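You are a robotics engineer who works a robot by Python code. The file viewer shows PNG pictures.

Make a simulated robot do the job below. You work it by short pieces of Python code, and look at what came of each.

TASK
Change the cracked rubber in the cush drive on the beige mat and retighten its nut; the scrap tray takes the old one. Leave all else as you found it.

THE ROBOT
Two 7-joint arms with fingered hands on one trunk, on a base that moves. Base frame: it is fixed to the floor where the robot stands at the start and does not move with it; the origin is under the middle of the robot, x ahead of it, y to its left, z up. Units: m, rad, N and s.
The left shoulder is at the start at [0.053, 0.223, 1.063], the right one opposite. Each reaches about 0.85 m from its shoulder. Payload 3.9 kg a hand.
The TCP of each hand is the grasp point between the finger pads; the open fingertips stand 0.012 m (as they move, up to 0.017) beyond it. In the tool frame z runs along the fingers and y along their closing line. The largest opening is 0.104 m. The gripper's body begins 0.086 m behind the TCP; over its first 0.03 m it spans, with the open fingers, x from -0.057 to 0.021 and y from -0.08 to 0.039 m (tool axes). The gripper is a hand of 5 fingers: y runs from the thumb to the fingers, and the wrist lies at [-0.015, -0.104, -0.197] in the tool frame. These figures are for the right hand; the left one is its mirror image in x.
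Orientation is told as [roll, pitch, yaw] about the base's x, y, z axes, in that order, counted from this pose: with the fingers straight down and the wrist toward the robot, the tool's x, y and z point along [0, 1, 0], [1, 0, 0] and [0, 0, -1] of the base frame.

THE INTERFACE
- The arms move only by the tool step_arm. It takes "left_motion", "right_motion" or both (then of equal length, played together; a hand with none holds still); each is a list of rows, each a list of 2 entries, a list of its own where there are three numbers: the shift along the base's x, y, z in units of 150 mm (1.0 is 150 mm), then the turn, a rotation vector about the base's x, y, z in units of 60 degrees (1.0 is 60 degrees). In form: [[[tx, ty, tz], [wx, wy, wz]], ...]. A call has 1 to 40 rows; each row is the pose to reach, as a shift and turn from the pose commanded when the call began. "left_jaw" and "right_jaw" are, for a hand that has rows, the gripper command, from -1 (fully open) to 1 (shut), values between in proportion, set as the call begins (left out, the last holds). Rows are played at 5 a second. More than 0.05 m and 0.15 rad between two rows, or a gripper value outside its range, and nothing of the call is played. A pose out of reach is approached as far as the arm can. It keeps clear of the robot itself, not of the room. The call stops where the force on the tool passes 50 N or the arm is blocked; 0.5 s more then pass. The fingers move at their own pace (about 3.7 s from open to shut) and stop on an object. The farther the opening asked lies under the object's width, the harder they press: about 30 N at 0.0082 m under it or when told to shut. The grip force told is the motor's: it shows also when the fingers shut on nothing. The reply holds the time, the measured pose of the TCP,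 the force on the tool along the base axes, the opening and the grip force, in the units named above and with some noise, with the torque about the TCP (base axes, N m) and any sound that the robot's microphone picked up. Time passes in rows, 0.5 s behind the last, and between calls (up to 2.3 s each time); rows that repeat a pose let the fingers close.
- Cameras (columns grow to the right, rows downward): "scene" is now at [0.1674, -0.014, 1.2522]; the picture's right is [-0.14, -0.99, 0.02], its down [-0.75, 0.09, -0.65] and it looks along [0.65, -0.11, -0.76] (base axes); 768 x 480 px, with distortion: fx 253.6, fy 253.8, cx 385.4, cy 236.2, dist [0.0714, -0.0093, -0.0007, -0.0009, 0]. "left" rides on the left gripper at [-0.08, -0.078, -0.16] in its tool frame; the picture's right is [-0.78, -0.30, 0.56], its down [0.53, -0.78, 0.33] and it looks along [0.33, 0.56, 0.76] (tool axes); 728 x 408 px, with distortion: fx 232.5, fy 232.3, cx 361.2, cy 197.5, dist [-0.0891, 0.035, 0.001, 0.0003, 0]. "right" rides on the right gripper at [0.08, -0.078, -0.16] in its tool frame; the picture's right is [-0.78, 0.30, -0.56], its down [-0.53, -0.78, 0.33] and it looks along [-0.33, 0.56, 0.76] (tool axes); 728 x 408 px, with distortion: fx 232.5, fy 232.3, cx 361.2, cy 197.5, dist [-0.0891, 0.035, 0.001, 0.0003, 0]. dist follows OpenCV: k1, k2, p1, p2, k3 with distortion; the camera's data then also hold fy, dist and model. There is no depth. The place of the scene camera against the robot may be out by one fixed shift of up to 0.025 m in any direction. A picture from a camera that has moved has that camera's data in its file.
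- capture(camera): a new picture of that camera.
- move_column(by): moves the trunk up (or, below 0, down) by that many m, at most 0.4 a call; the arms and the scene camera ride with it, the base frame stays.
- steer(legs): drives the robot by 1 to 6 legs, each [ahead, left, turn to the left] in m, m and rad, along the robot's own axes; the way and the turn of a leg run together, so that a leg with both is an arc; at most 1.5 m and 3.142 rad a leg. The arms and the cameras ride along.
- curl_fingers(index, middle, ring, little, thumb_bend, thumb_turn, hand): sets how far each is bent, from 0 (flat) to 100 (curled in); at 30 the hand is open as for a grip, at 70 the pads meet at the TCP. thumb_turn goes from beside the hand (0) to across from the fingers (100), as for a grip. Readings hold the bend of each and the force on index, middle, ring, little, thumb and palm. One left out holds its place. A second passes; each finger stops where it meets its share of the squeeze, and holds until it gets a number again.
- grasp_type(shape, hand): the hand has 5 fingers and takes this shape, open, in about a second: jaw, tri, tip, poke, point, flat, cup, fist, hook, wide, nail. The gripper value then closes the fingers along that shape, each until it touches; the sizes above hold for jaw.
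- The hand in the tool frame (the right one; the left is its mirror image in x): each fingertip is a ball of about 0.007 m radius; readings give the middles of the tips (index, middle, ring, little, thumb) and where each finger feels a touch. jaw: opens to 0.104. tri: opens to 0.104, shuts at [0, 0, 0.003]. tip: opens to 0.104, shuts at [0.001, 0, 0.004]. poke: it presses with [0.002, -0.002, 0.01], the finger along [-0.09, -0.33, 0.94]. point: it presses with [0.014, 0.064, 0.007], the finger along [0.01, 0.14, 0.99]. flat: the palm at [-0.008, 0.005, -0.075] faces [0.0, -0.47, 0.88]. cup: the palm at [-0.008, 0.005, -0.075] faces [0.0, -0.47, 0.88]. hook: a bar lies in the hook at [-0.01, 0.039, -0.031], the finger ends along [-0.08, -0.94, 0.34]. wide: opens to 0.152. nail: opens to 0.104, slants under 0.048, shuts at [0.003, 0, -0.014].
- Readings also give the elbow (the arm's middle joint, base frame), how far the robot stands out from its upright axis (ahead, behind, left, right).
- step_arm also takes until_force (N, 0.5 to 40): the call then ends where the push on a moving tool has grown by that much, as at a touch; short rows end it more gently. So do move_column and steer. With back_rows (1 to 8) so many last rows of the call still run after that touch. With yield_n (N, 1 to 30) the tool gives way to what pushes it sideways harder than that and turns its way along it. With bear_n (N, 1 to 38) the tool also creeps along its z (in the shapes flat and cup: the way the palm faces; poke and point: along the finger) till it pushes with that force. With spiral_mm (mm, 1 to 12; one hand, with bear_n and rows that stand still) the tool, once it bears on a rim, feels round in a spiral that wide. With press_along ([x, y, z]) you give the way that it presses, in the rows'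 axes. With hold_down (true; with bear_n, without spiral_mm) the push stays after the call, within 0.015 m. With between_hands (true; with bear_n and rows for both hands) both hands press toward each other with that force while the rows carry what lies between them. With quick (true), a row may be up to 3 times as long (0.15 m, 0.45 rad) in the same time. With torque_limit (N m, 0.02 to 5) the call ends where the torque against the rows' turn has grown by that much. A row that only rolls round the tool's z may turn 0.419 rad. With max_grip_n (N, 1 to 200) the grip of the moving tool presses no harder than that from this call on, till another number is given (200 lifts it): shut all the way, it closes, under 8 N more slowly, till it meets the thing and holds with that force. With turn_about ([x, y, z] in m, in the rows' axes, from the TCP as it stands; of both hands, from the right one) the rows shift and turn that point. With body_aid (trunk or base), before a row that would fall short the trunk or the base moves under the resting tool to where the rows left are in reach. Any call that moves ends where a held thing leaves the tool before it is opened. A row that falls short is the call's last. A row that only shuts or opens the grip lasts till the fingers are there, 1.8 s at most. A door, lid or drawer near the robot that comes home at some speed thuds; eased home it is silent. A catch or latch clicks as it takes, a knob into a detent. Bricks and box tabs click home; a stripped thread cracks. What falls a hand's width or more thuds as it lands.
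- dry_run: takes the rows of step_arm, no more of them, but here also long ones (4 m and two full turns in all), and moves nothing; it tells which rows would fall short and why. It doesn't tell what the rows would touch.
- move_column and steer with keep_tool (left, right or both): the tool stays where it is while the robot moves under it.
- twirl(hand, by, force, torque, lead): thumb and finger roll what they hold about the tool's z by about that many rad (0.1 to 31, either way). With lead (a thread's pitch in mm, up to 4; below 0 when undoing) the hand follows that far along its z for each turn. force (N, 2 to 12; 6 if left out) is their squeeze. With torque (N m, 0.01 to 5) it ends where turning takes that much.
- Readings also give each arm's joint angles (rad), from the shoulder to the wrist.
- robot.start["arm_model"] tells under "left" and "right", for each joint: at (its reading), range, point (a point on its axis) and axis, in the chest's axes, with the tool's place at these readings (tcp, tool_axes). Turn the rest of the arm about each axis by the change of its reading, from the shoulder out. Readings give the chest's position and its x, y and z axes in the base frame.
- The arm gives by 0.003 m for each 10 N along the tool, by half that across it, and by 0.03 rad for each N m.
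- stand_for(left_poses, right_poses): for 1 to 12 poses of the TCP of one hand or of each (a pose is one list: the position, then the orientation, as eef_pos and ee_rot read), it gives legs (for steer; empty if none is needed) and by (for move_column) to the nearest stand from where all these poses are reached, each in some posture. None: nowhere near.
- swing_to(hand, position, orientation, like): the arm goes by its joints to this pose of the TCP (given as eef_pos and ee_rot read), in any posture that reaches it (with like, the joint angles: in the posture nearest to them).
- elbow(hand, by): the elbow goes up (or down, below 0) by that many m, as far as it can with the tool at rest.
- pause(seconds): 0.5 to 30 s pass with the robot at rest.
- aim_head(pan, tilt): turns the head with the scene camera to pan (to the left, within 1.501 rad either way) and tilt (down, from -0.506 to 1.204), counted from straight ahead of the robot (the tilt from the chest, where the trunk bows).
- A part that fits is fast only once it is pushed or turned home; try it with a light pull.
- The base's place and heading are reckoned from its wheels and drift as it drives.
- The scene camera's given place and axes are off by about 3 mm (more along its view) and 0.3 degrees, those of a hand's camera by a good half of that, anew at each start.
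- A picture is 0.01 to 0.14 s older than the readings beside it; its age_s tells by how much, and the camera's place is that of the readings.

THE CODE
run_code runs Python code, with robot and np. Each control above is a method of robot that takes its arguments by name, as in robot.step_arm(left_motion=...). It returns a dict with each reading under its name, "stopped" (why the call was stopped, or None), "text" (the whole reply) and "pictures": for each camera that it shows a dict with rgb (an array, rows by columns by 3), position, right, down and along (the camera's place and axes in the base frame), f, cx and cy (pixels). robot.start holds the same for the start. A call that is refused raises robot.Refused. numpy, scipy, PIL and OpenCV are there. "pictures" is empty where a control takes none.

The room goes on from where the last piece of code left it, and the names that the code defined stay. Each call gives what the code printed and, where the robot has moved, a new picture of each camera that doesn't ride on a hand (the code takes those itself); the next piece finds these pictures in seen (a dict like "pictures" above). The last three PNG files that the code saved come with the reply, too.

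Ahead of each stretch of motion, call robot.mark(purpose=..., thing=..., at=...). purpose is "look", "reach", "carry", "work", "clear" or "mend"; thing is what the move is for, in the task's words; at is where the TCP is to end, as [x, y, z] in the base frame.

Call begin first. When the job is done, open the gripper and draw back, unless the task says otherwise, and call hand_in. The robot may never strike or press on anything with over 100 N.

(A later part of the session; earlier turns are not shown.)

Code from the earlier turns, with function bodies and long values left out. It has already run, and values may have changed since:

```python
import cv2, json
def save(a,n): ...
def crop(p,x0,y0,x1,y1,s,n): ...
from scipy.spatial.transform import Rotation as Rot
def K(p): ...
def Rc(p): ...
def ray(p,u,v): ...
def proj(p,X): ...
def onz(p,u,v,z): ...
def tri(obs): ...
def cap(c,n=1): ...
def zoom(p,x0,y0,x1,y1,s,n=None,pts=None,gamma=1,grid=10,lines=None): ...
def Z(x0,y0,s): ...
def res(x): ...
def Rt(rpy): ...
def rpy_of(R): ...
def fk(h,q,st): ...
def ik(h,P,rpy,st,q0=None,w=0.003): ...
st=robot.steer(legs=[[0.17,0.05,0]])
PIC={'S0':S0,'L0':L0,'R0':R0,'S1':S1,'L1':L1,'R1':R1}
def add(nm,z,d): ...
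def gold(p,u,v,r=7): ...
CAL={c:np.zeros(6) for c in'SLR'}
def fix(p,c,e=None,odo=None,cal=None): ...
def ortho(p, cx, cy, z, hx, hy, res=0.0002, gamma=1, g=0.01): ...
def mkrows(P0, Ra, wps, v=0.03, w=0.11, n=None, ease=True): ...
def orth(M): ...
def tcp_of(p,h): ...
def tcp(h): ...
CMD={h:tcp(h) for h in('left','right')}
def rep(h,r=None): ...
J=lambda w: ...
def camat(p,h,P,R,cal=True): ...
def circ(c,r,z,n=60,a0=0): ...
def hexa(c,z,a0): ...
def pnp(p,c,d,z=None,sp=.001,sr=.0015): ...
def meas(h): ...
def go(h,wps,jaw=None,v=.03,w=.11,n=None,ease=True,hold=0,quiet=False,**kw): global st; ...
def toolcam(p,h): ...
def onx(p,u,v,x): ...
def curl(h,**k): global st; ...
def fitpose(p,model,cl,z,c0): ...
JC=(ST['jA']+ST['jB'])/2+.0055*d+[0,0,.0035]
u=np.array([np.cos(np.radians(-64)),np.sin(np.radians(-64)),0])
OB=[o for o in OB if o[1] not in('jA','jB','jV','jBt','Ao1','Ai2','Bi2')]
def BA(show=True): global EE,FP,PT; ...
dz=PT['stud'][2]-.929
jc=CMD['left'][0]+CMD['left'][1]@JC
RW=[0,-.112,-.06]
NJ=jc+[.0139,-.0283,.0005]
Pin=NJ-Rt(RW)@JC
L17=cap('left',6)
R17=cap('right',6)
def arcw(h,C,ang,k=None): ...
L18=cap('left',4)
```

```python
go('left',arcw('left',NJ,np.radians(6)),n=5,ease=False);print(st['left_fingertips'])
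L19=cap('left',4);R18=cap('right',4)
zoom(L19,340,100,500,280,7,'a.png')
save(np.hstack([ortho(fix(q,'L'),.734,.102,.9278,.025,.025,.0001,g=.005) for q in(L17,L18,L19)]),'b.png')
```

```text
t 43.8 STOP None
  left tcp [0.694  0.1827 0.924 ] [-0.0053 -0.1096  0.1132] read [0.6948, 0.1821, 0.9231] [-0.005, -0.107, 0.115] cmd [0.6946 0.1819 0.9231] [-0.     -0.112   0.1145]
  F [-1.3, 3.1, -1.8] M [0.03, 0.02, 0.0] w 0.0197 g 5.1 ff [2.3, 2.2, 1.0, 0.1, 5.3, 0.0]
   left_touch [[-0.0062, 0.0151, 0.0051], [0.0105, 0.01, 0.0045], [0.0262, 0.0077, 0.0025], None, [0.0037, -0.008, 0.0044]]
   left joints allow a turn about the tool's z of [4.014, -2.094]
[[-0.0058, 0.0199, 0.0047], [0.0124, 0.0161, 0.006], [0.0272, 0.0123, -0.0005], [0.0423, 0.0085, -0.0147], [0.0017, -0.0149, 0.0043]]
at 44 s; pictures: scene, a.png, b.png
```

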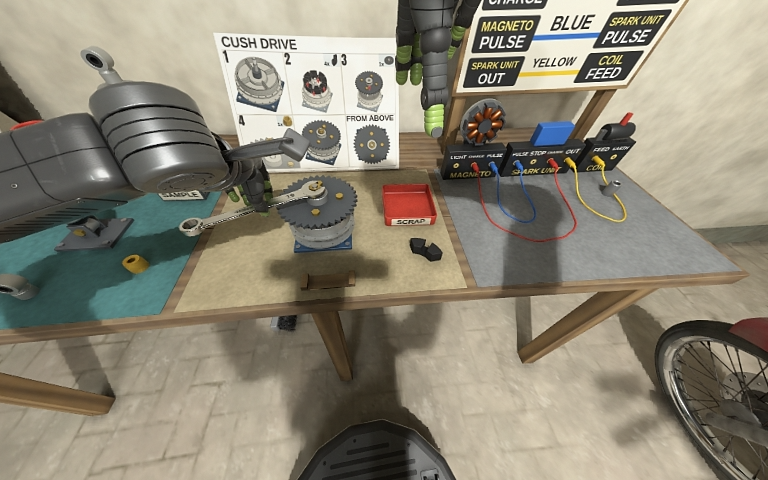

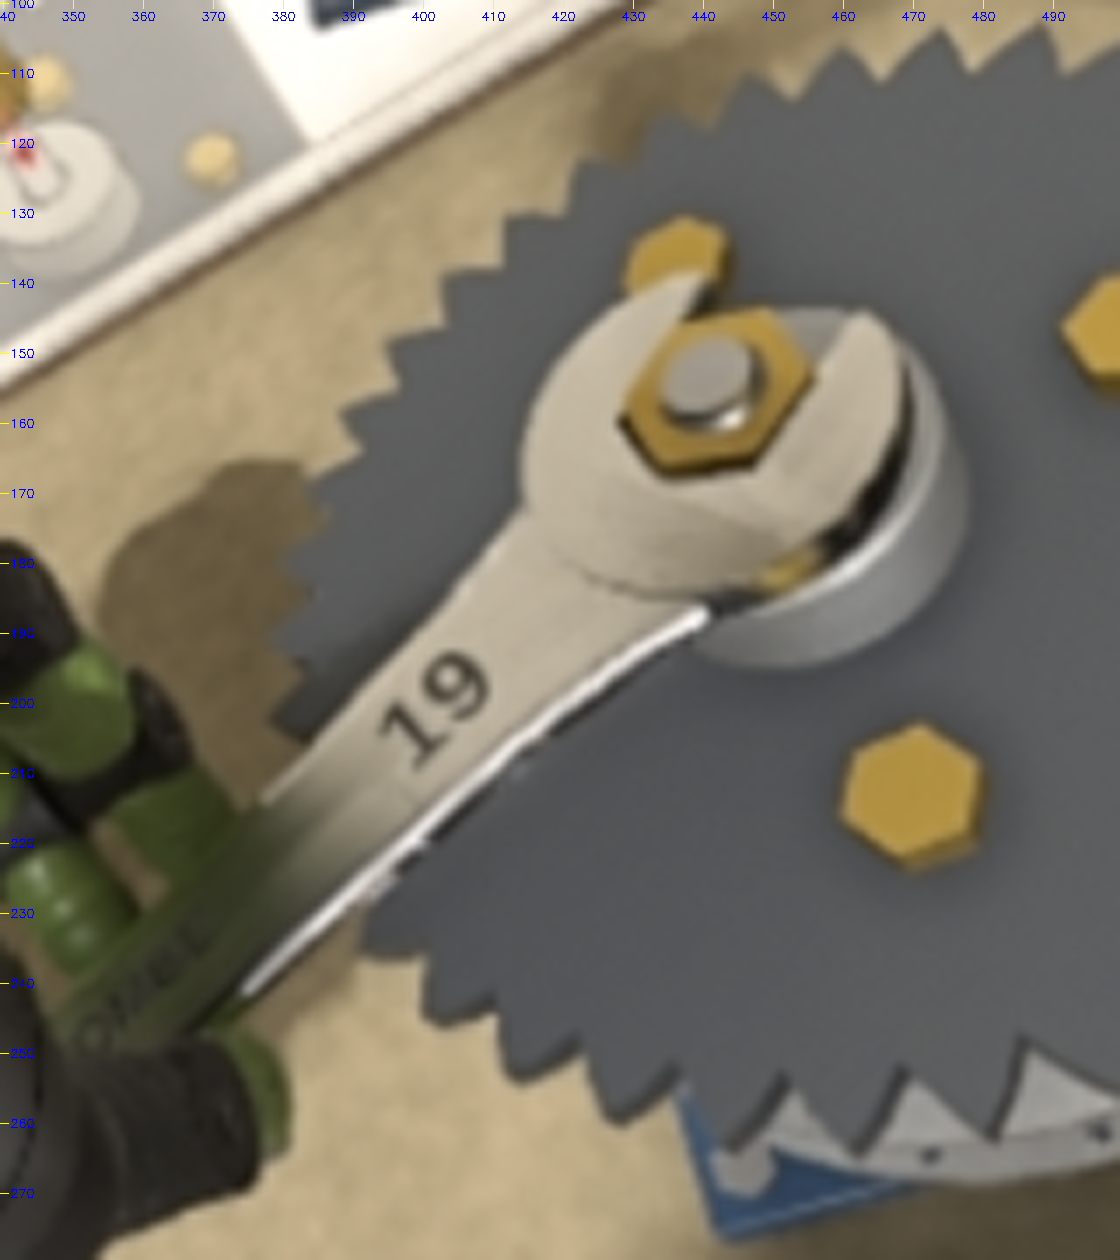

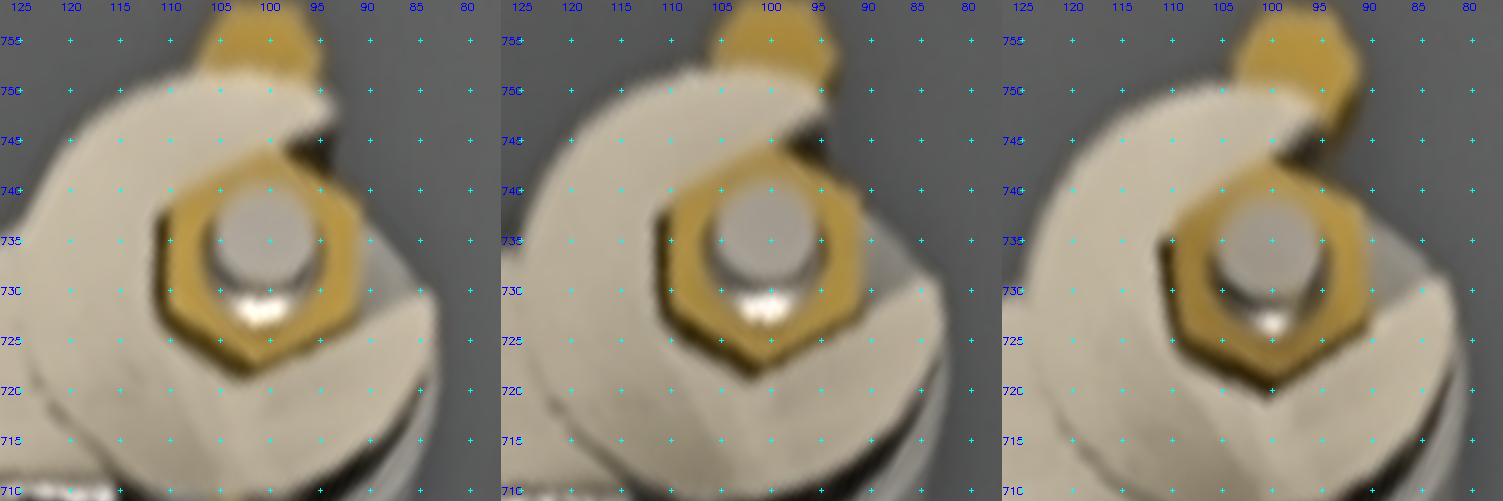

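```python
NJ=np.array([.7338,.1001,NJ[2]])
wp=arcw('left',NJ,np.radians(40));wp=[(p+(p-NJ)*[1,1,0]*.006*min(1,(i+1)/5),r) for i,(p,r) in enumerate(wp)]
go('left',wp,n=12,hold=2);print(st['left_fingertips'])
L20=cap('left',4)
zoom(L20,340,100,500,280,7,'a.png')
save(np.hstack([ortho(fix(q,'L'),.734,.102,.9278,.025,.025,.0001,g=.005) for q in(L19,L20)]),'b.png')
```

```text
t 46.9 STOP stopped in row 14 (left hand): the held thing left the tool; the commanded pose is now the measured one
  left tcp [0.6513 0.1376 0.9218] [-0.0064 -0.1131  0.8155] read [0.6518, 0.1366, 0.9224] [-0.005, -0.113, 0.815] cmd [0.6515 0.137  0.9221] [-0.0056 -0.113   0.8153]
  F [-1.0, -0.3, 0.4] M [-0.02, 0.0, -0.02] w 0.0136 g 0.0 ff [0.0, 0.0, 0.0, 0.1, 0.0, 0.1]
   left_mean force [0.13, 0.05, -0.34]
   right_mean force [0.02, -0.11, 0.18]
   left joints allow a turn about the tool's z of [4.887, -1.222]
   stopped in row 14 (left hand) the held thing left the tool; the commanded pose is now the measured one
[[-0.006, 0.0165, 0.0054], [0.0112, 0.0129, 0.0046], [0.0278, 0.0083, 0.0007], [0.037, -0.0027, -0.0216], [0.0008, -0.0108, 0.0029]]
at 48 s; pictures: scene, a.png, b.png
```

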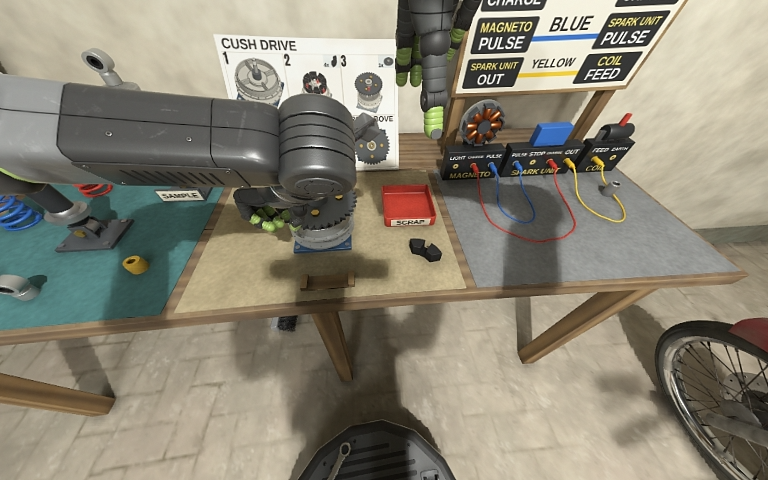

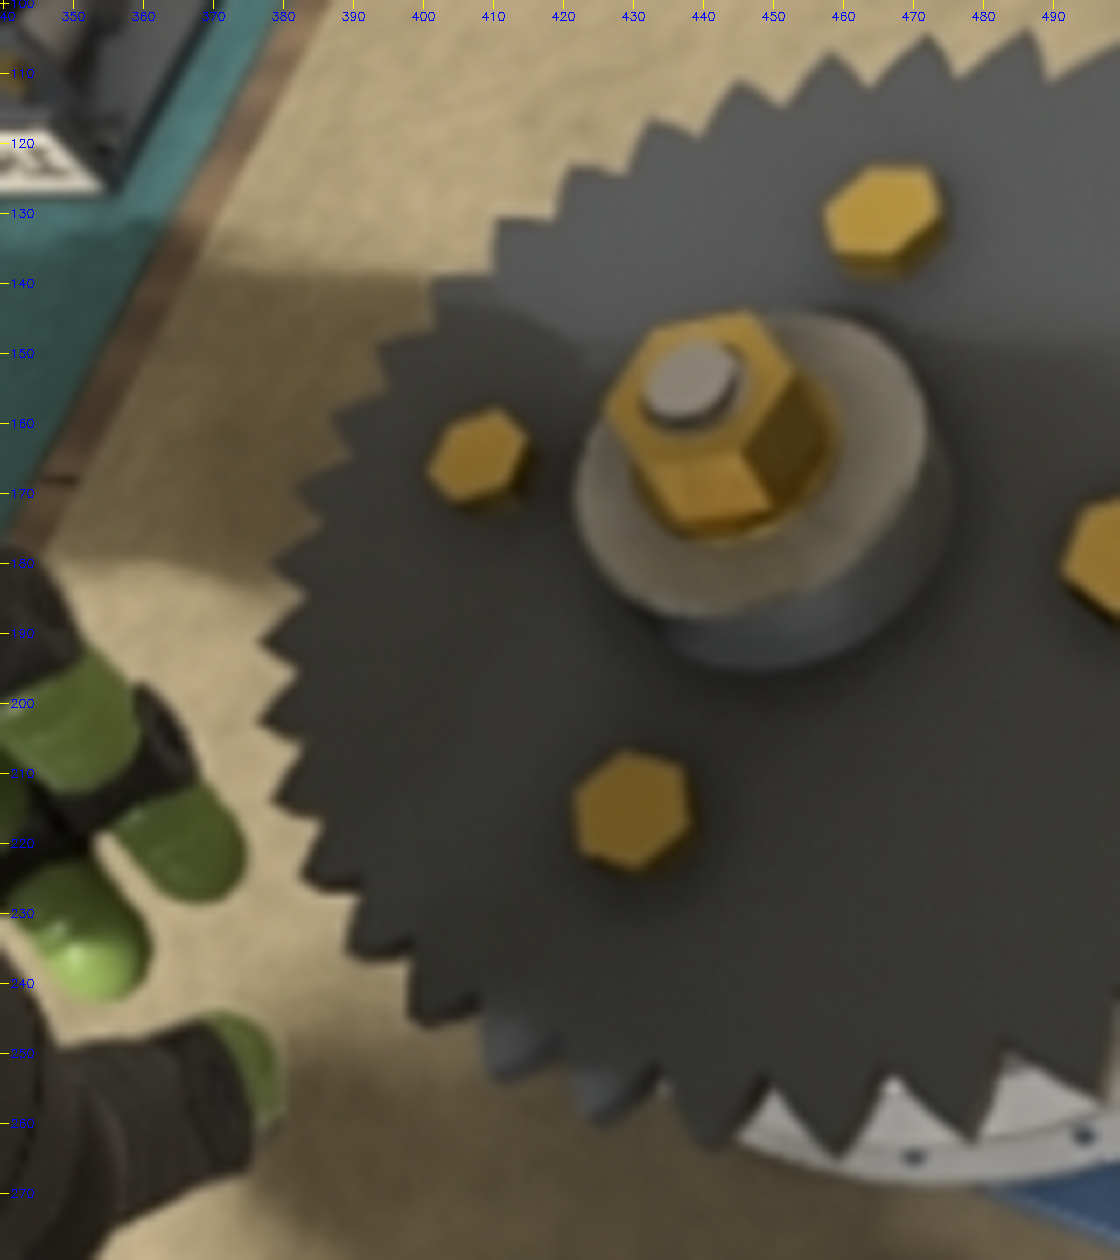

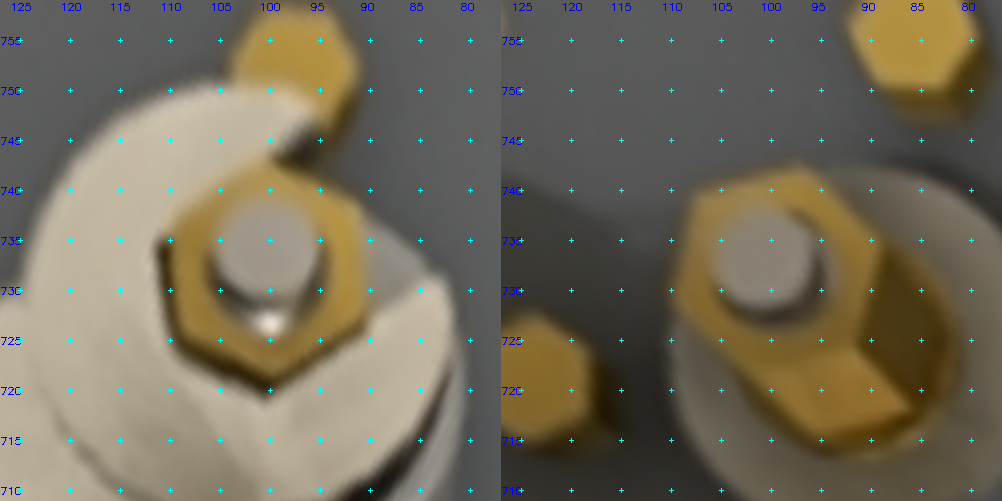

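```python
print(st['text'])
S21=cap('scene',8);R21=cap('right',8);L21=cap('left',8)
zoom(R21,0,0,728,408,2,'a.png',grid=50,gamma=.8);zoom(L21,0,0,728,408,2,'b.png',grid=50,gamma=.8);zoom(S21,280,400,470,480,7,'c.png',gamma=.7)
```

```text
time_s: 46.9
left_eef_pos: [0.6518, 0.1366, 0.9224]
left_ee_rot: [-0.005, -0.113, 0.815]
left_force: [-1.0, -0.3, 0.4]
left_mean force: [0.13, 0.05, -0.34]
left_moment: [-0.02, 0.0, -0.02]
left_width: 0.0136
left_gripper_force: 0.0
left_shape: fingers
left_bend: [62.0, 64.0, 69.0, 76.0, 68.0, 100.0]
left_finger forces: [0.0, 0.0, 0.0, 0.1, 0.0, 0.1]
left_fingertips: [[-0.006, 0.0165, 0.0054], [0.0112, 0.0129, 0.0046], [0.0278, 0.0083, 0.0007], [0.037, -0.0027, -0.0216], [0.0008, -0.0108, 0.0029]]
left_joint angles: [1.95, 0.321, -1.674, 1.916, 1.215, -2.009, 2.295]
left_elbow: [0.5341, 0.3584, 1.1337]
right_eef_pos: [0.5961, -0.0459, 1.132]
right_ee_rot: [-0.001, 0.003, -0.002]
right_force: [-0.1, -0.4, 0.5]
right_mean force: [0.02, -0.11, 0.18]
right_moment: [0.02, -0.01, 0.01]
right_width: 0.1039
right_gripper_force: 0.0
right_shape: jaw
right_bend: [30.0, 30.0, 30.0, 30.0, 30.0, 97.0]
right_finger forces: [0.0, 0.0, 0.0, 0.1, 0.0, 0.1]
right_fingertips: [[0.0063, 0.0581, 0.0028], [-0.0114, 0.0591, 0.0032], [-0.0278, 0.0588, 0.0002], [-0.0436, 0.057, -0.0184], [0.0002, -0.0594, 0.0021]]
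right_joint angles: [2.339, 0.604, -1.368, 1.922, 1.614, -1.754, 1.319]
right_elbow: [0.4482, -0.3419, 1.2307]
left joints allow a turn about the tool's z of: [4.887, -1.222]
trunk travel left (down, up): [-0.187, 0.204]
robot x, y, heading: [0.1682, 0.0489, -0.004]
stands out: [0.519, 0.419, 0.365, 0.461]
chest position: [0.1839, 0.0505, 1.0704]
chest axes: [[0.9886, -0.0022, -0.1507], [0.0023, 1.0, 0.0004], [0.1507, -0.0008, 0.9886]]
head pan, tilt: [-0.145, 0.707]
stopped in row 14 (left hand): the held thing left the tool; the commanded pose is now the measured one
at 48 s; pictures: a.png, b.png, c.png
```

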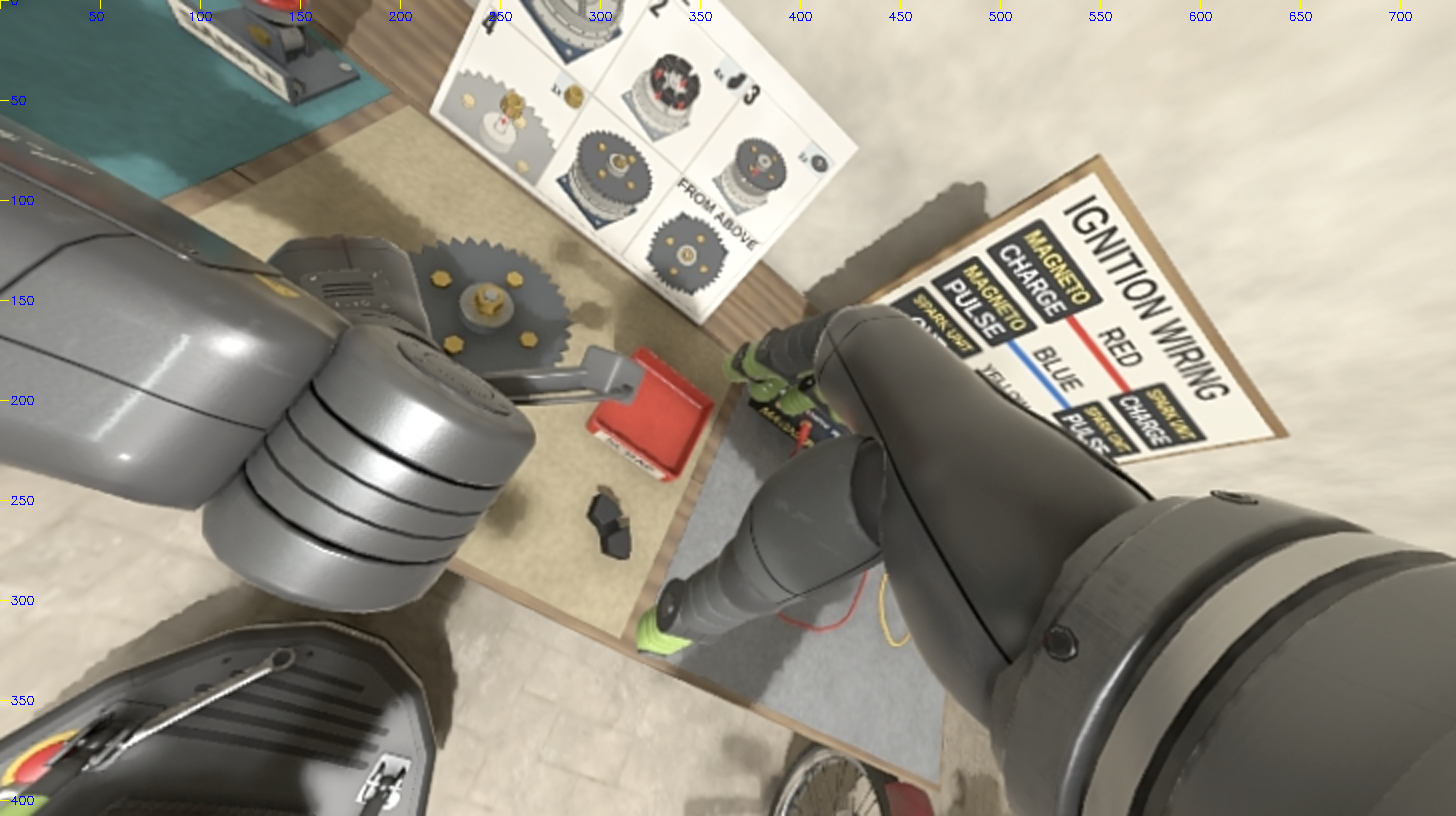

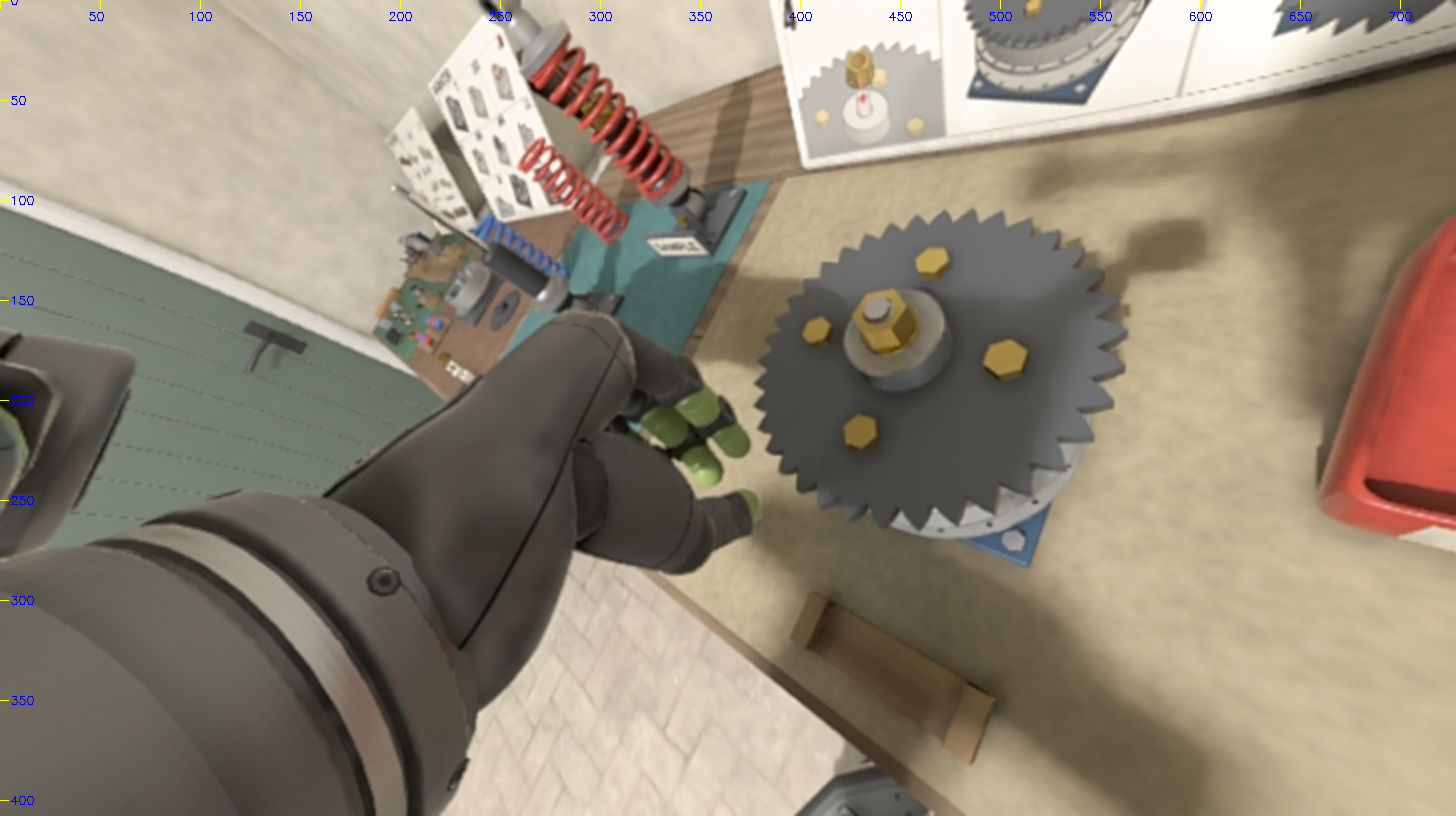

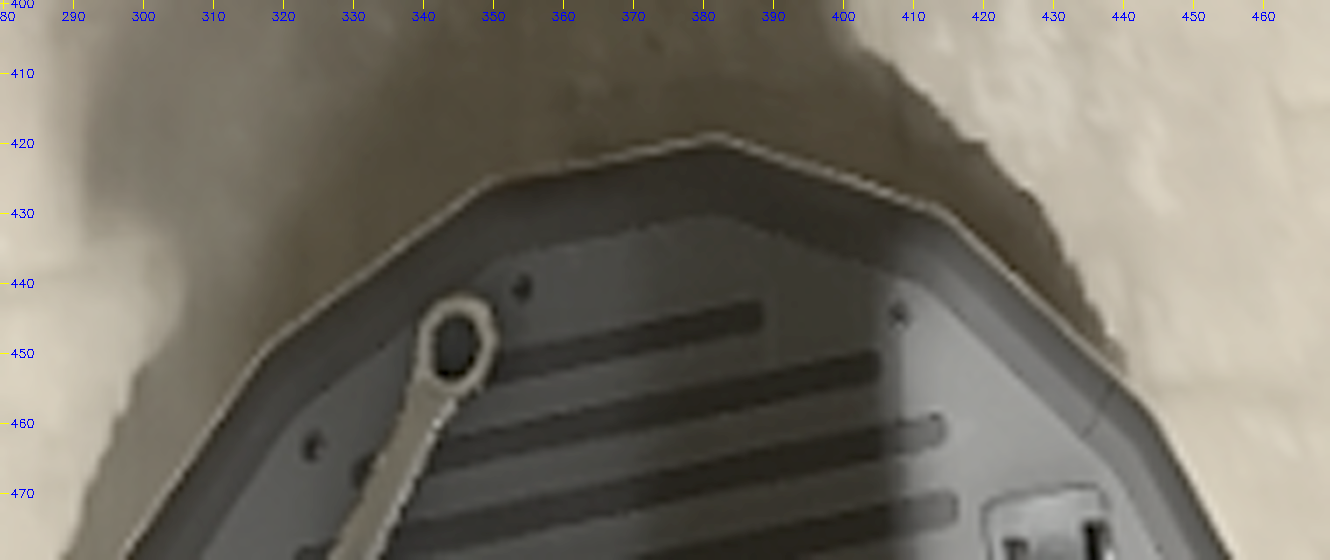

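```python
R21=cap('right',24);Rf=fix(R21,'R');Sf=fix(S21,'S');z=Z(280,400,7)
for a,b in[((456,345),(141.3,328.7)),((715,133),(187,326)),((521,289),(154.3,326)),((315,447),(113,330)),((762,315),(181.3,344.5))]:
    print(tri([(Sf,*z(*a)),(Rf,*b)]))
zoom(R21,0,300,240,408,6,'a.png',gamma=.7)
```

```text
(array([0.3798, 0.1176, 0.2625]), [array([-0.1,  0. ]), array([0.1, 0. ])])
(array([0.426 , 0.008 , 0.3109]), [array([-1.1,  0.2]), array([1. , 0.4])])
(array([0.3935, 0.0921, 0.2504]), [array([-0.4,  0.1]), array([0.4, 0.1])])
(array([0.3593, 0.1757, 0.2528]), [array([-0.4,  0.1]), array([0.5, 0.1])])
(array([ 0.3701, -0.0074,  0.2564]), [array([-0.3,  0.1]), array([0.2, 0.1])])
at 48 s; pictures: a.png
```

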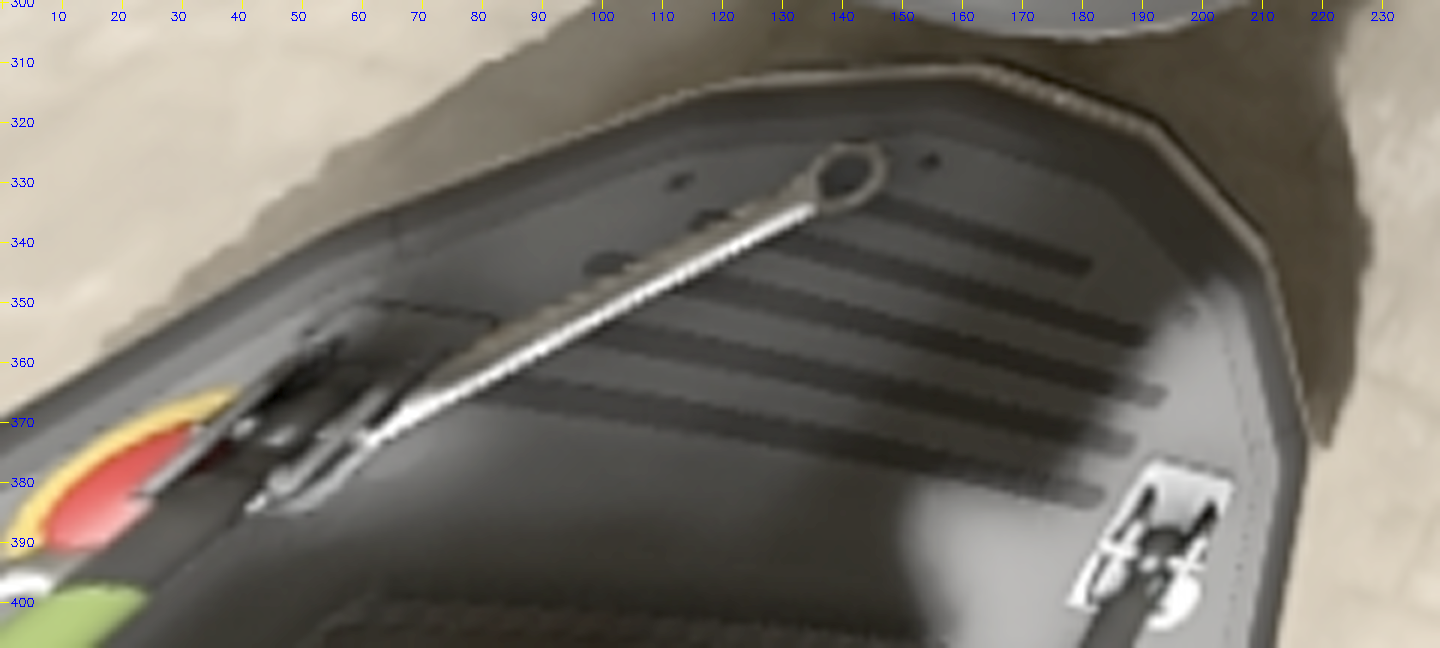

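```python
for uv in[(141.3,328.7),(100,350),(64,368),(50,378),(42,383),(60,350),(82,353),(45,370),(193,393),(193,377)]: print(uv,onz(Rf,*uv,.26))
def dry(h,wps,n=40):
    t=robot.dry_run(**{h+'_motion':mkrows(*CMD[h],wps,n=n,ease=False)})['text'];print(t);return t
for yaw in(-2.0,1.14):
    print(yaw);dry('left',[([.45,.4,.95],[0,0,0]),([.3,.45,.7],[0,0,yaw/2]),([.28,.165,.35],[0,0,yaw]),([.28,.165,.266],[0,0,yaw])])
    print(robot.stand_for(left_poses=[[.28,.165,.266,0,0,yaw]])['text'])
dry('right',[([.42,-.3,.95],[0,0,0]),([.35,-.25,.65],[0,0,.6]),([.38,.1,.4],[0,0,1.14]),([.28,.165,.35],[0,0,1.14]),([.28,.165,.266],[0,0,1.14])]);
```

```text
(141.3, 328.7) [0.3795 0.118  0.26  ]
(100, 350) [0.315  0.1667 0.26  ]
(64, 368) [0.2741 0.1999 0.26  ]
(50, 378) [0.2563 0.206  0.26  ]
(42, 383) [0.248  0.2102 0.26  ]
(60, 350) [0.304 0.236 0.26 ]
(82, 353) [0.3039 0.1943 0.26  ]
(45, 370) [0.2685 0.2264 0.26  ]
(193, 393) [ 0.2666 -0.1158  0.26  ]
(193, 377) [ 0.3022 -0.0908  0.26  ]
-2.0
left hand would fall short: row 6, 7, 8, 9, 10, 11, 12, 13, 14, 15, 16, 17, 18, 19, 20, 21, 22, 23, 24, 25, 26, 27, 28, 29, 30, 31, 32, 33, 34, 35, 36, 37, 38, 39, 40 (row 6: joint 4 at its end (1 is at the shoulder); short by 0.016 m and 0.035 rad; another posture of the arm reaches the last pose; with body_aid the robot looks for a place from which the rows are in reach)
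left fingertips at the last pose, as now bent (base frame): [[0.267, 0.152, 0.261], [0.285, 0.148, 0.261], [0.301, 0.146, 0.265], [0.315, 0.154, 0.288], [0.285, 0.175, 0.263]]
legs: []
by: -0.1
1.14
left hand would fall short: row 6, 7, 8, 9, 10, 11, 12, 13, 14, 15, 16, 17, 18, 19, 20, 21, 22, 23, 24, 25, 26, 27, 28, 29, 30, 31, 32, 33, 34, 35, 36, 37, 38, 39, 40 (row 6: joint 4 at its end (1 is at the shoulder); short by 0.016 m and 0.035 rad; the last pose is in reach with the trunk moved by -0.05 m; with body_aid the robot looks for a place from which the rows are in reach)
left fingertips at the last pose, as now bent (base frame): [[0.292, 0.178, 0.261], [0.274, 0.182, 0.261], [0.257, 0.184, 0.265], [0.244, 0.177, 0.288], [0.274, 0.156, 0.263]]
legs: [[0.0, -0.075, 0.0]]
by: -0.1
right hand would fall short: row 7, 8, 9, 10, 11, 12, 13, 14, 15, 16, 17, 18, 19, 20, 21, 22, 23, 24, 25, 26, 27, 28, 29, 30, 31, 32, 33, 34, 35, 36, 37, 38, 39, 40 (row 7: joint 4 at its end (1 is at the shoulder); short by 0.021 m and 0.0 rad; the last pose is in reach with the trunk moved by -0.1 m; with body_aid the robot looks for a place from which the rows are in reach)
right fingertips at the last pose, as now bent (base frame): [[0.297, 0.22, 0.264], [0.313, 0.213, 0.263], [0.329, 0.206, 0.267], [0.341, 0.198, 0.286], [0.254, 0.111, 0.265]]
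at 48 s; pictures: scene
```

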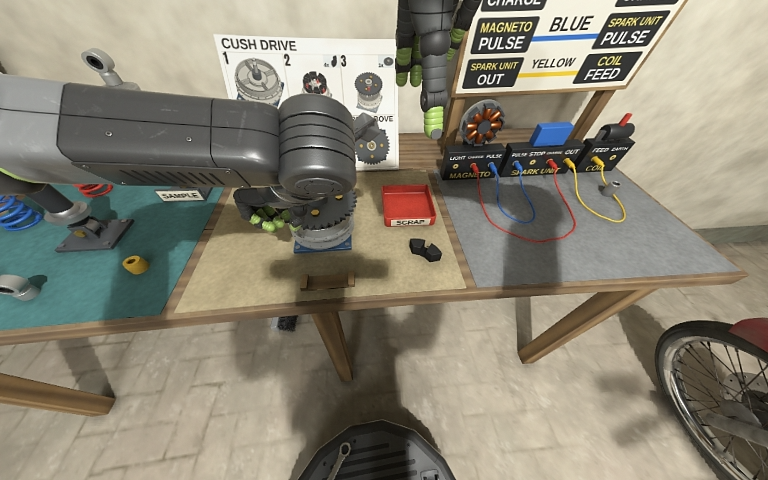

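```python
ZC={'plateL':.8032,'plateR':.8032,'Ai1b':.8032,'Bi1b':.8032}
def BA(show=True):
    global PT,FP,EE
    names=sorted({o[0] for o in OB});keys=sorted({o[1] for o in OB})
    keys=[k for k in keys if sum(o[1]==k for o in OB)>1]
    c0={'S':np.array([.0068,.0146,.007,0,0,0]),'L':np.zeros(6),'R':np.zeros(6)}
    X0=np.array([tri([(fix(PIC[n],n[0],cal=c0[n[0]]),u,v) for n,kk,u,v in OB if kk==k])[0] for k in keys])
    by={n:([keys.index(o[1]) for o in OB if o[0]==n and o[1] in keys],np.array([o[2:] for o in OB if o[0]==n and o[1] in keys])) for n in names}
    def un(x):
        cal=dict(zip('SLR',x[:18].reshape(3,6)));odo=x[18:21];e=x[21:21+6*len(names)].reshape(-1,6);X=x[21+6*len(names):].reshape(-1,3)
        return cal,odo,e,X,{n:fix(PIC[n],n[0],e[i],odo if n[1:]=='0' else None,cal[n[0]]) for i,n in enumerate(names)}
    def f(x):
        cal,odo,e,X,P=un(x)
        r=[((proj(P[n],X[by[n][0]])-by[n][1])/.3).ravel() for n in names]
        r+=[cal['S']/([.015]*3+[.004]*3),cal['L']/([.0012,.0012,.002]+[.0025]*3),cal['R']/([.0012,.0012,.002]+[.0025]*3),odo/[.004,.004,.005],(e/([.0008]*3+[.001]*3)).ravel()]
        zb=np.array([X[keys.index(k),2] for k in('bL','bF','bR','bB')]);r.append((zb-zb.mean())/.0002)
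        r.append([(X[keys.index(k),2]-v)/.0008 for k,v in ZC.items()])
        return np.concatenate(r)
    x=np.r_[c0['S'],np.zeros(15+6*len(names)),X0.ravel()]
    for it in range(4):
        r=f(x);Jm=np.array([(f(x+1e-6*d)-r)/1e-6 for d in np.eye(len(x))]).T;x=x-np.linalg.lstsq(Jm,r,rcond=None)[0]
    cal,odo,e,X,FP=un(x);CAL.update(cal);PT=dict(zip(keys,X));EE=dict(zip(names,e))
    print(cal,odo,(f(x)**2).sum(),len(r)-len(x))
    print({n:round(float(np.abs(proj(FP[n],X[by[n][0]])-by[n][1]).max()),2) for n in names})
    if show:
        for k in keys:print(k,PT[k])
BA()
tips=np.array([[-0.0058, 0.0199, 0.0047], [0.0123, 0.0159, 0.0067], [0.0272, 0.0123, -0.0005], [0.0423, 0.0085, -0.0147], [0.0017, -0.0149, 0.0043],[-0.0069, 0.0145, 0.0051], [0.0112, 0.0102, 0.005], [0.0258, 0.007, 0.0018], [0.002, -0.008, 0.0032]])
W=np.array([.6974,.2168,.9215])+tips@Rt([.0006,-.1077,-.073]).T
save(np.hstack([zoom(FP['R16'],125,90,195,145,10,pts=W,gamma=.7),zoom(FP['S16'],205,175,275,230,10,pts=W,gamma=.7)]),'a.png')
zoom(toolcam(L21,'left'),330,190,400,275,12,'b.png',gamma=.7,pts=st['left_fingertips'])
```

```text
{'S': array([ 0.0055,  0.0159,  0.0098, -0.001 ,  0.0029, -0.0003]), 'L': array([ 0.0001,  0.0003, -0.0001,  0.0002, -0.0003,  0.0014]), 'R': array([-0.0007,  0.0002,  0.0031, -0.0005,  0.0002, -0.0016])} [ 0.0008  0.0017 -0.003 ] 90.09553205344709 154
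{'L0': 0.31, 'L1': 0.3, 'L16': 0.24, 'L2': 0.24, 'R0': 0.33, 'R1': 0.35, 'R16': 0.7, 'S0': 0.36, 'S1': 0.45, 'S16': 0.56}
19 [0.5949 0.0376 0.8197]
Ai1 [ 0.6446 -0.0846  0.8275]
Ai1b [ 0.6449 -0.0846  0.8032]
Ao2 [ 0.6582 -0.1131  0.8277]
Bi1 [ 0.6187 -0.117   0.8265]
Bi1b [ 0.6182 -0.1165  0.8032]
Bo1 [ 0.6212 -0.1388  0.8267]
Bo1b [ 0.621  -0.1386  0.8022]
Bo2 [ 0.6497 -0.1246  0.8264]
bB [0.7779 0.098  0.9014]
bF [0.692  0.1019 0.9015]
bL [0.7368 0.1428 0.9014]
bR [0.733  0.0569 0.9014]
k9 [0.7116 0.1699 0.9203]
kA [0.7266 0.1374 0.9225]
kB [0.7106 0.1291 0.9213]
kBt [0.7183 0.1106 0.923 ]
kV [0.7158 0.1374 0.9221]
plateL [0.6777 0.1621 0.8037]
plateR [0.6724 0.0427 0.8032]
ring [0.6043 0.1928 0.8233]
sL [0.6864 0.1535 0.813 ]
sR [0.6816 0.0516 0.8127]
stud [0.7349 0.0998 0.9277]
at 48 s; pictures: a.png, b.png
```

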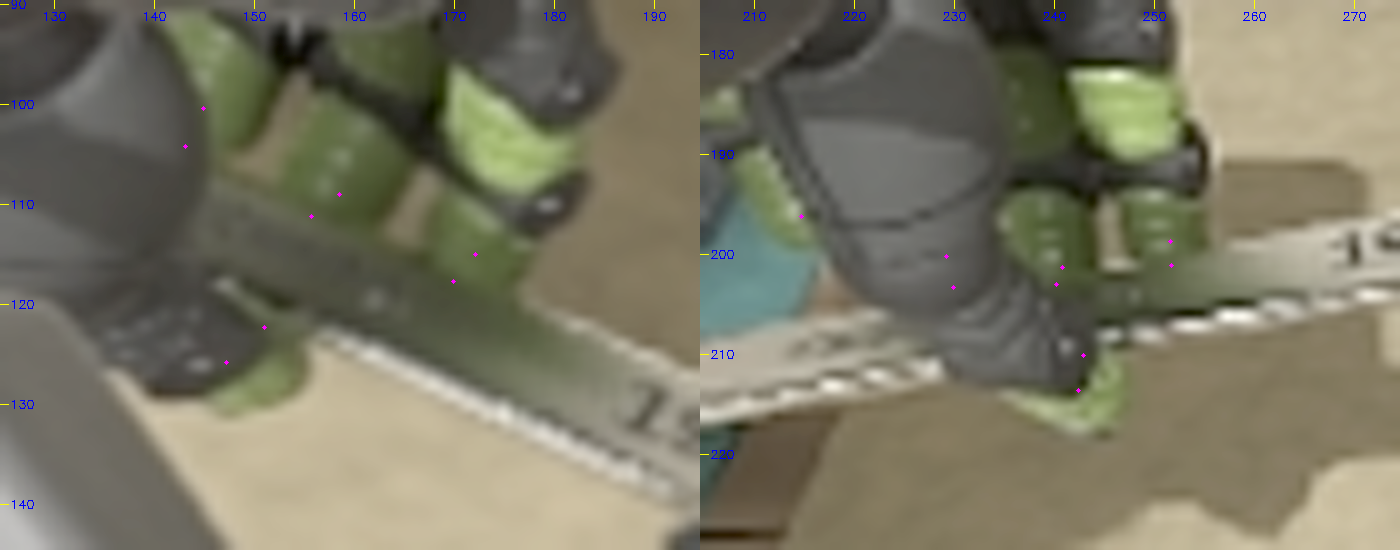

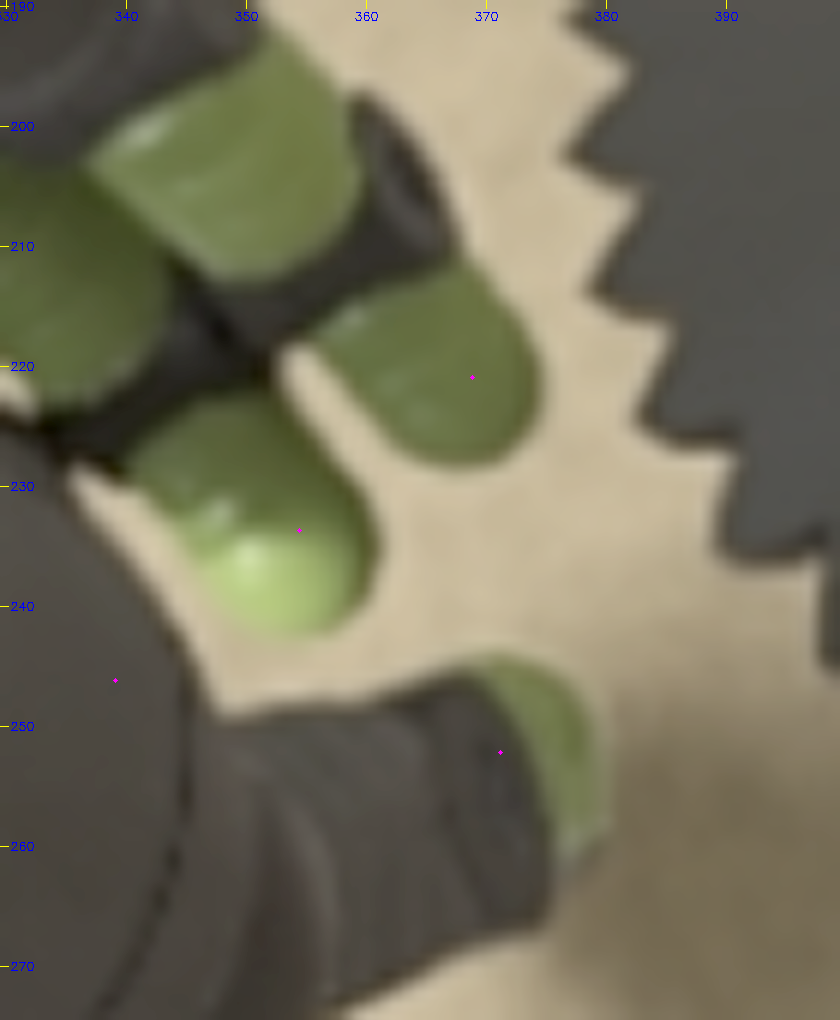

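```python
NUT=np.array([.7349,.0999])
robot.mark(purpose='reach',thing='nut',at=[.7349,.0999,.9245])
st=robot.grasp_type(shape='tip',hand='left');print(st['left_fingertips'],st['stopped'])
YN=np.radians(-47)
go('left',[([.70,.125,.95],[0,-.05,.2]),([.7349,.0999,.948],[0,0,YN])],jaw=J(.032),w=.12,hold=2)
print(st['left_fingertips'],st['left_bend'])
L22=cap('left',6);R22=cap('right',6);S22=cap('scene',6)
def views(n,pts=None,lines=None,c=None,half=(60,35,30),gamma=.8):
    global VL,VR,VS
    VL,VR,VS=fix(cap('left',6),'L'),fix(cap('right',6),'R'),fix(cap('scene',6),'S');out=[]
    for p,hf in zip((VL,VR,VS),half):
        u,v=proj(p,c)[0];H,W=p['rgb'].shape[:2];u=int(np.clip(u,hf,W-hf));v=int(np.clip(v,hf,H-hf))
        out.append(cv2.resize(zoom(p,u-hf,v-hf,u+hf,v+hf,int(np.ceil(260/hf)),pts=pts,lines=lines,gamma=gamma),(520,520),interpolation=cv2.INTER_AREA))
    save(np.hstack(out),n)
P,R=meas('left')
views('a.png',pts=P+np.array(st['left_fingertips'])@R.T,lines=[hexa(NUT,.9254,43),circ(NUT,.021,.9112)],c=np.r_[NUT,.93])
```

```text
[[-0.001, 0.058, 0.0028], [0.0089, -0.0047, -0.044], [0.0248, -0.0074, -0.0524], [0.0362, -0.0088, -0.0584], [0.0, -0.0587, 0.002]] None
t 53.4 STOP None
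  left tcp [0.7343 0.1009 0.9491] [-0.0011 -0.0027 -0.8196] read [0.735, 0.0985, 0.9484] [0.0, -0.004, -0.82] cmd [0.7349 0.0999 0.948 ] [ 0.      0.     -0.8203]
  F [-0.1, 1.0, 0.2] M [0.02, -0.04, 0.0] w 0.0341 g 0.0 ff [0.0, 0.1, 0.1, 0.1, 0.0, 0.1]
   left_mean force [-0.48, -0.38, -0.13]
   right_mean force [-0.4, -0.06, -0.01]
   left joints allow a turn about the tool's z of [1.745, -2.793]
[[-0.0006, 0.022, 0.0038], [0.0085, -0.0041, -0.0464], [0.0249, -0.0077, -0.0551], [0.0359, -0.008, -0.0615], [0.001, -0.0247, 0.0026]] [57.0, 93.0, 95.0, 96.0, 57.0, 100.0]
at 53 s; pictures: scene, a.png
```

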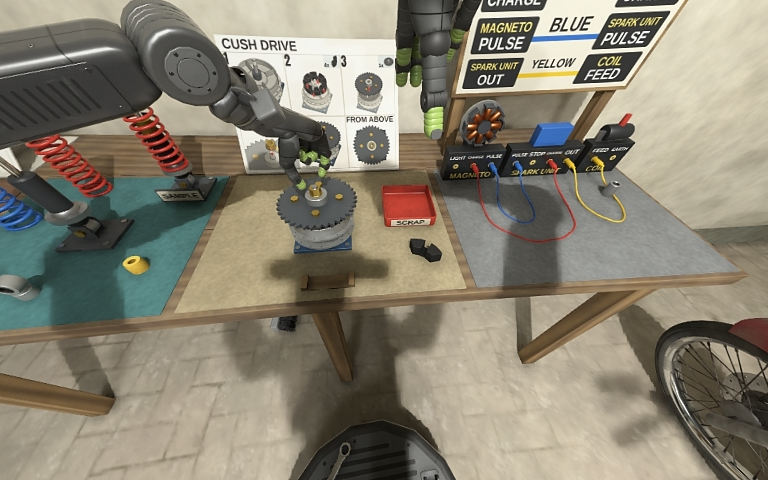

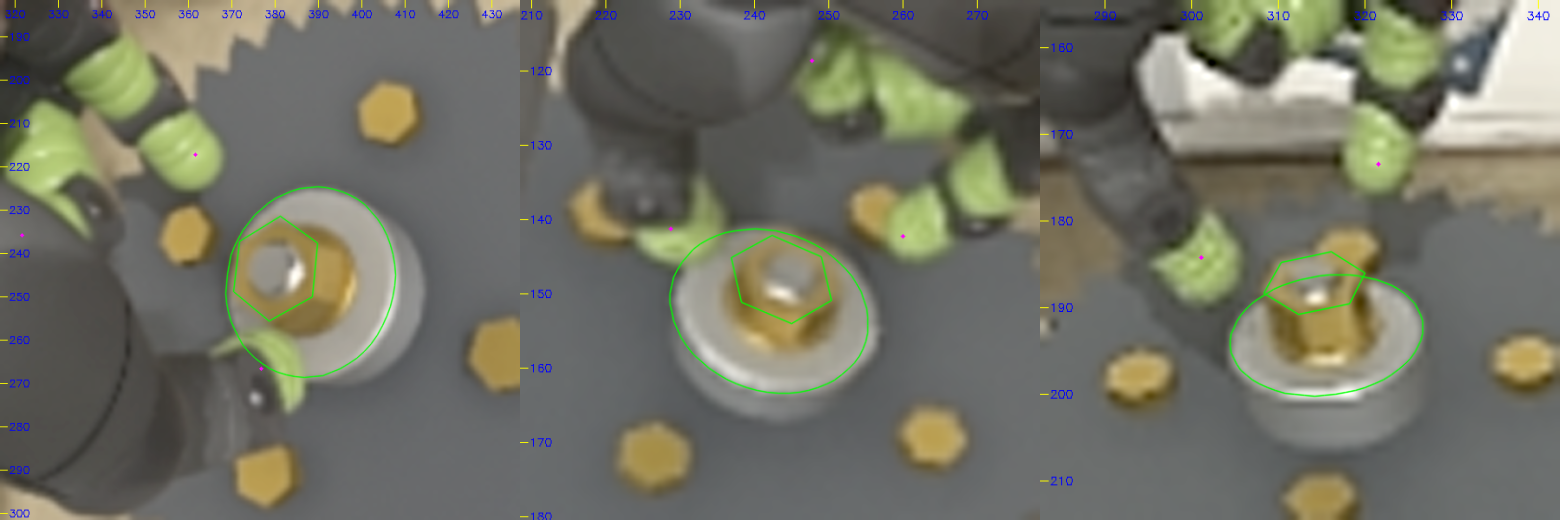

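```python
go('left',[([.7353,.0996,.9243],[0,0,YN])],n=4,quiet=True)
robot.mark(purpose='work',thing='unscrew the nut',at=[.7353,.0996,.941])
def twirl(**k):
    global st
    st=robot.twirl(hand='left',**k);CMD['left']=meas('left');rep('left');print(st['left_fingertips']);print(st['text'][-400:])
L23=cap('left',4)
twirl(by=-3.0,lead=-1.75,force=6)
views('a.png',lines=[circ(NUT,.021,.9112)],c=np.r_[NUT,.925],half=(40,25,20))
zoom(L23,330,200,410,280,7,'b.png',gamma=.8)
```

```text
t 75.4 STOP None
  left tcp [0.7345 0.0985 0.9272] [-0.0051 -0.0015  0.0854] read [0.7339, 0.098, 0.9258] [-0.005, 0.001, 0.087] cmd [0.7342 0.0982 0.9265] [-0.005  -0.0002  0.0862]
  F [-0.7, 0.1, 0.2] M [-0.03, -0.03, 0.02] w 0.0244 g 0.2 ff [0.1, 0.0, 0.0, 0.0, 0.0, 0.0]
   left_mean force [0.08, 0.1, 0.05]
   right_mean force [0.03, -0.19, -0.14]
   fingers rolled -3.002
   strokes 3
[[-0.0003, 0.0194, 0.0043], [0.0088, -0.003, -0.049], [0.0246, -0.007, -0.0553], [0.0369, -0.0076, -0.0617], [0.0018, -0.0212, 0.0023]]
367, 1.922, 1.616, -1.756, 1.319]
right_elbow: [0.4455, -0.3407, 1.2294]
trunk travel left (down, up): [-0.187, 0.205]
robot x, y, heading: [0.1682, 0.049, -0.004]
stands out: [0.611, 0.419, 0.4, 0.461]
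chest position: [0.1851, 0.0505, 1.0685]
chest axes: [[0.9884, -0.0022, -0.1517], [0.0022, 1.0, 0.0003], [0.1517, -0.0006, 0.9884]]
head pan, tilt: [-0.145, 0.707]
fingers rolled: -3.002
strokes: 3
at 75 s; pictures: scene, a.png, b.png
```

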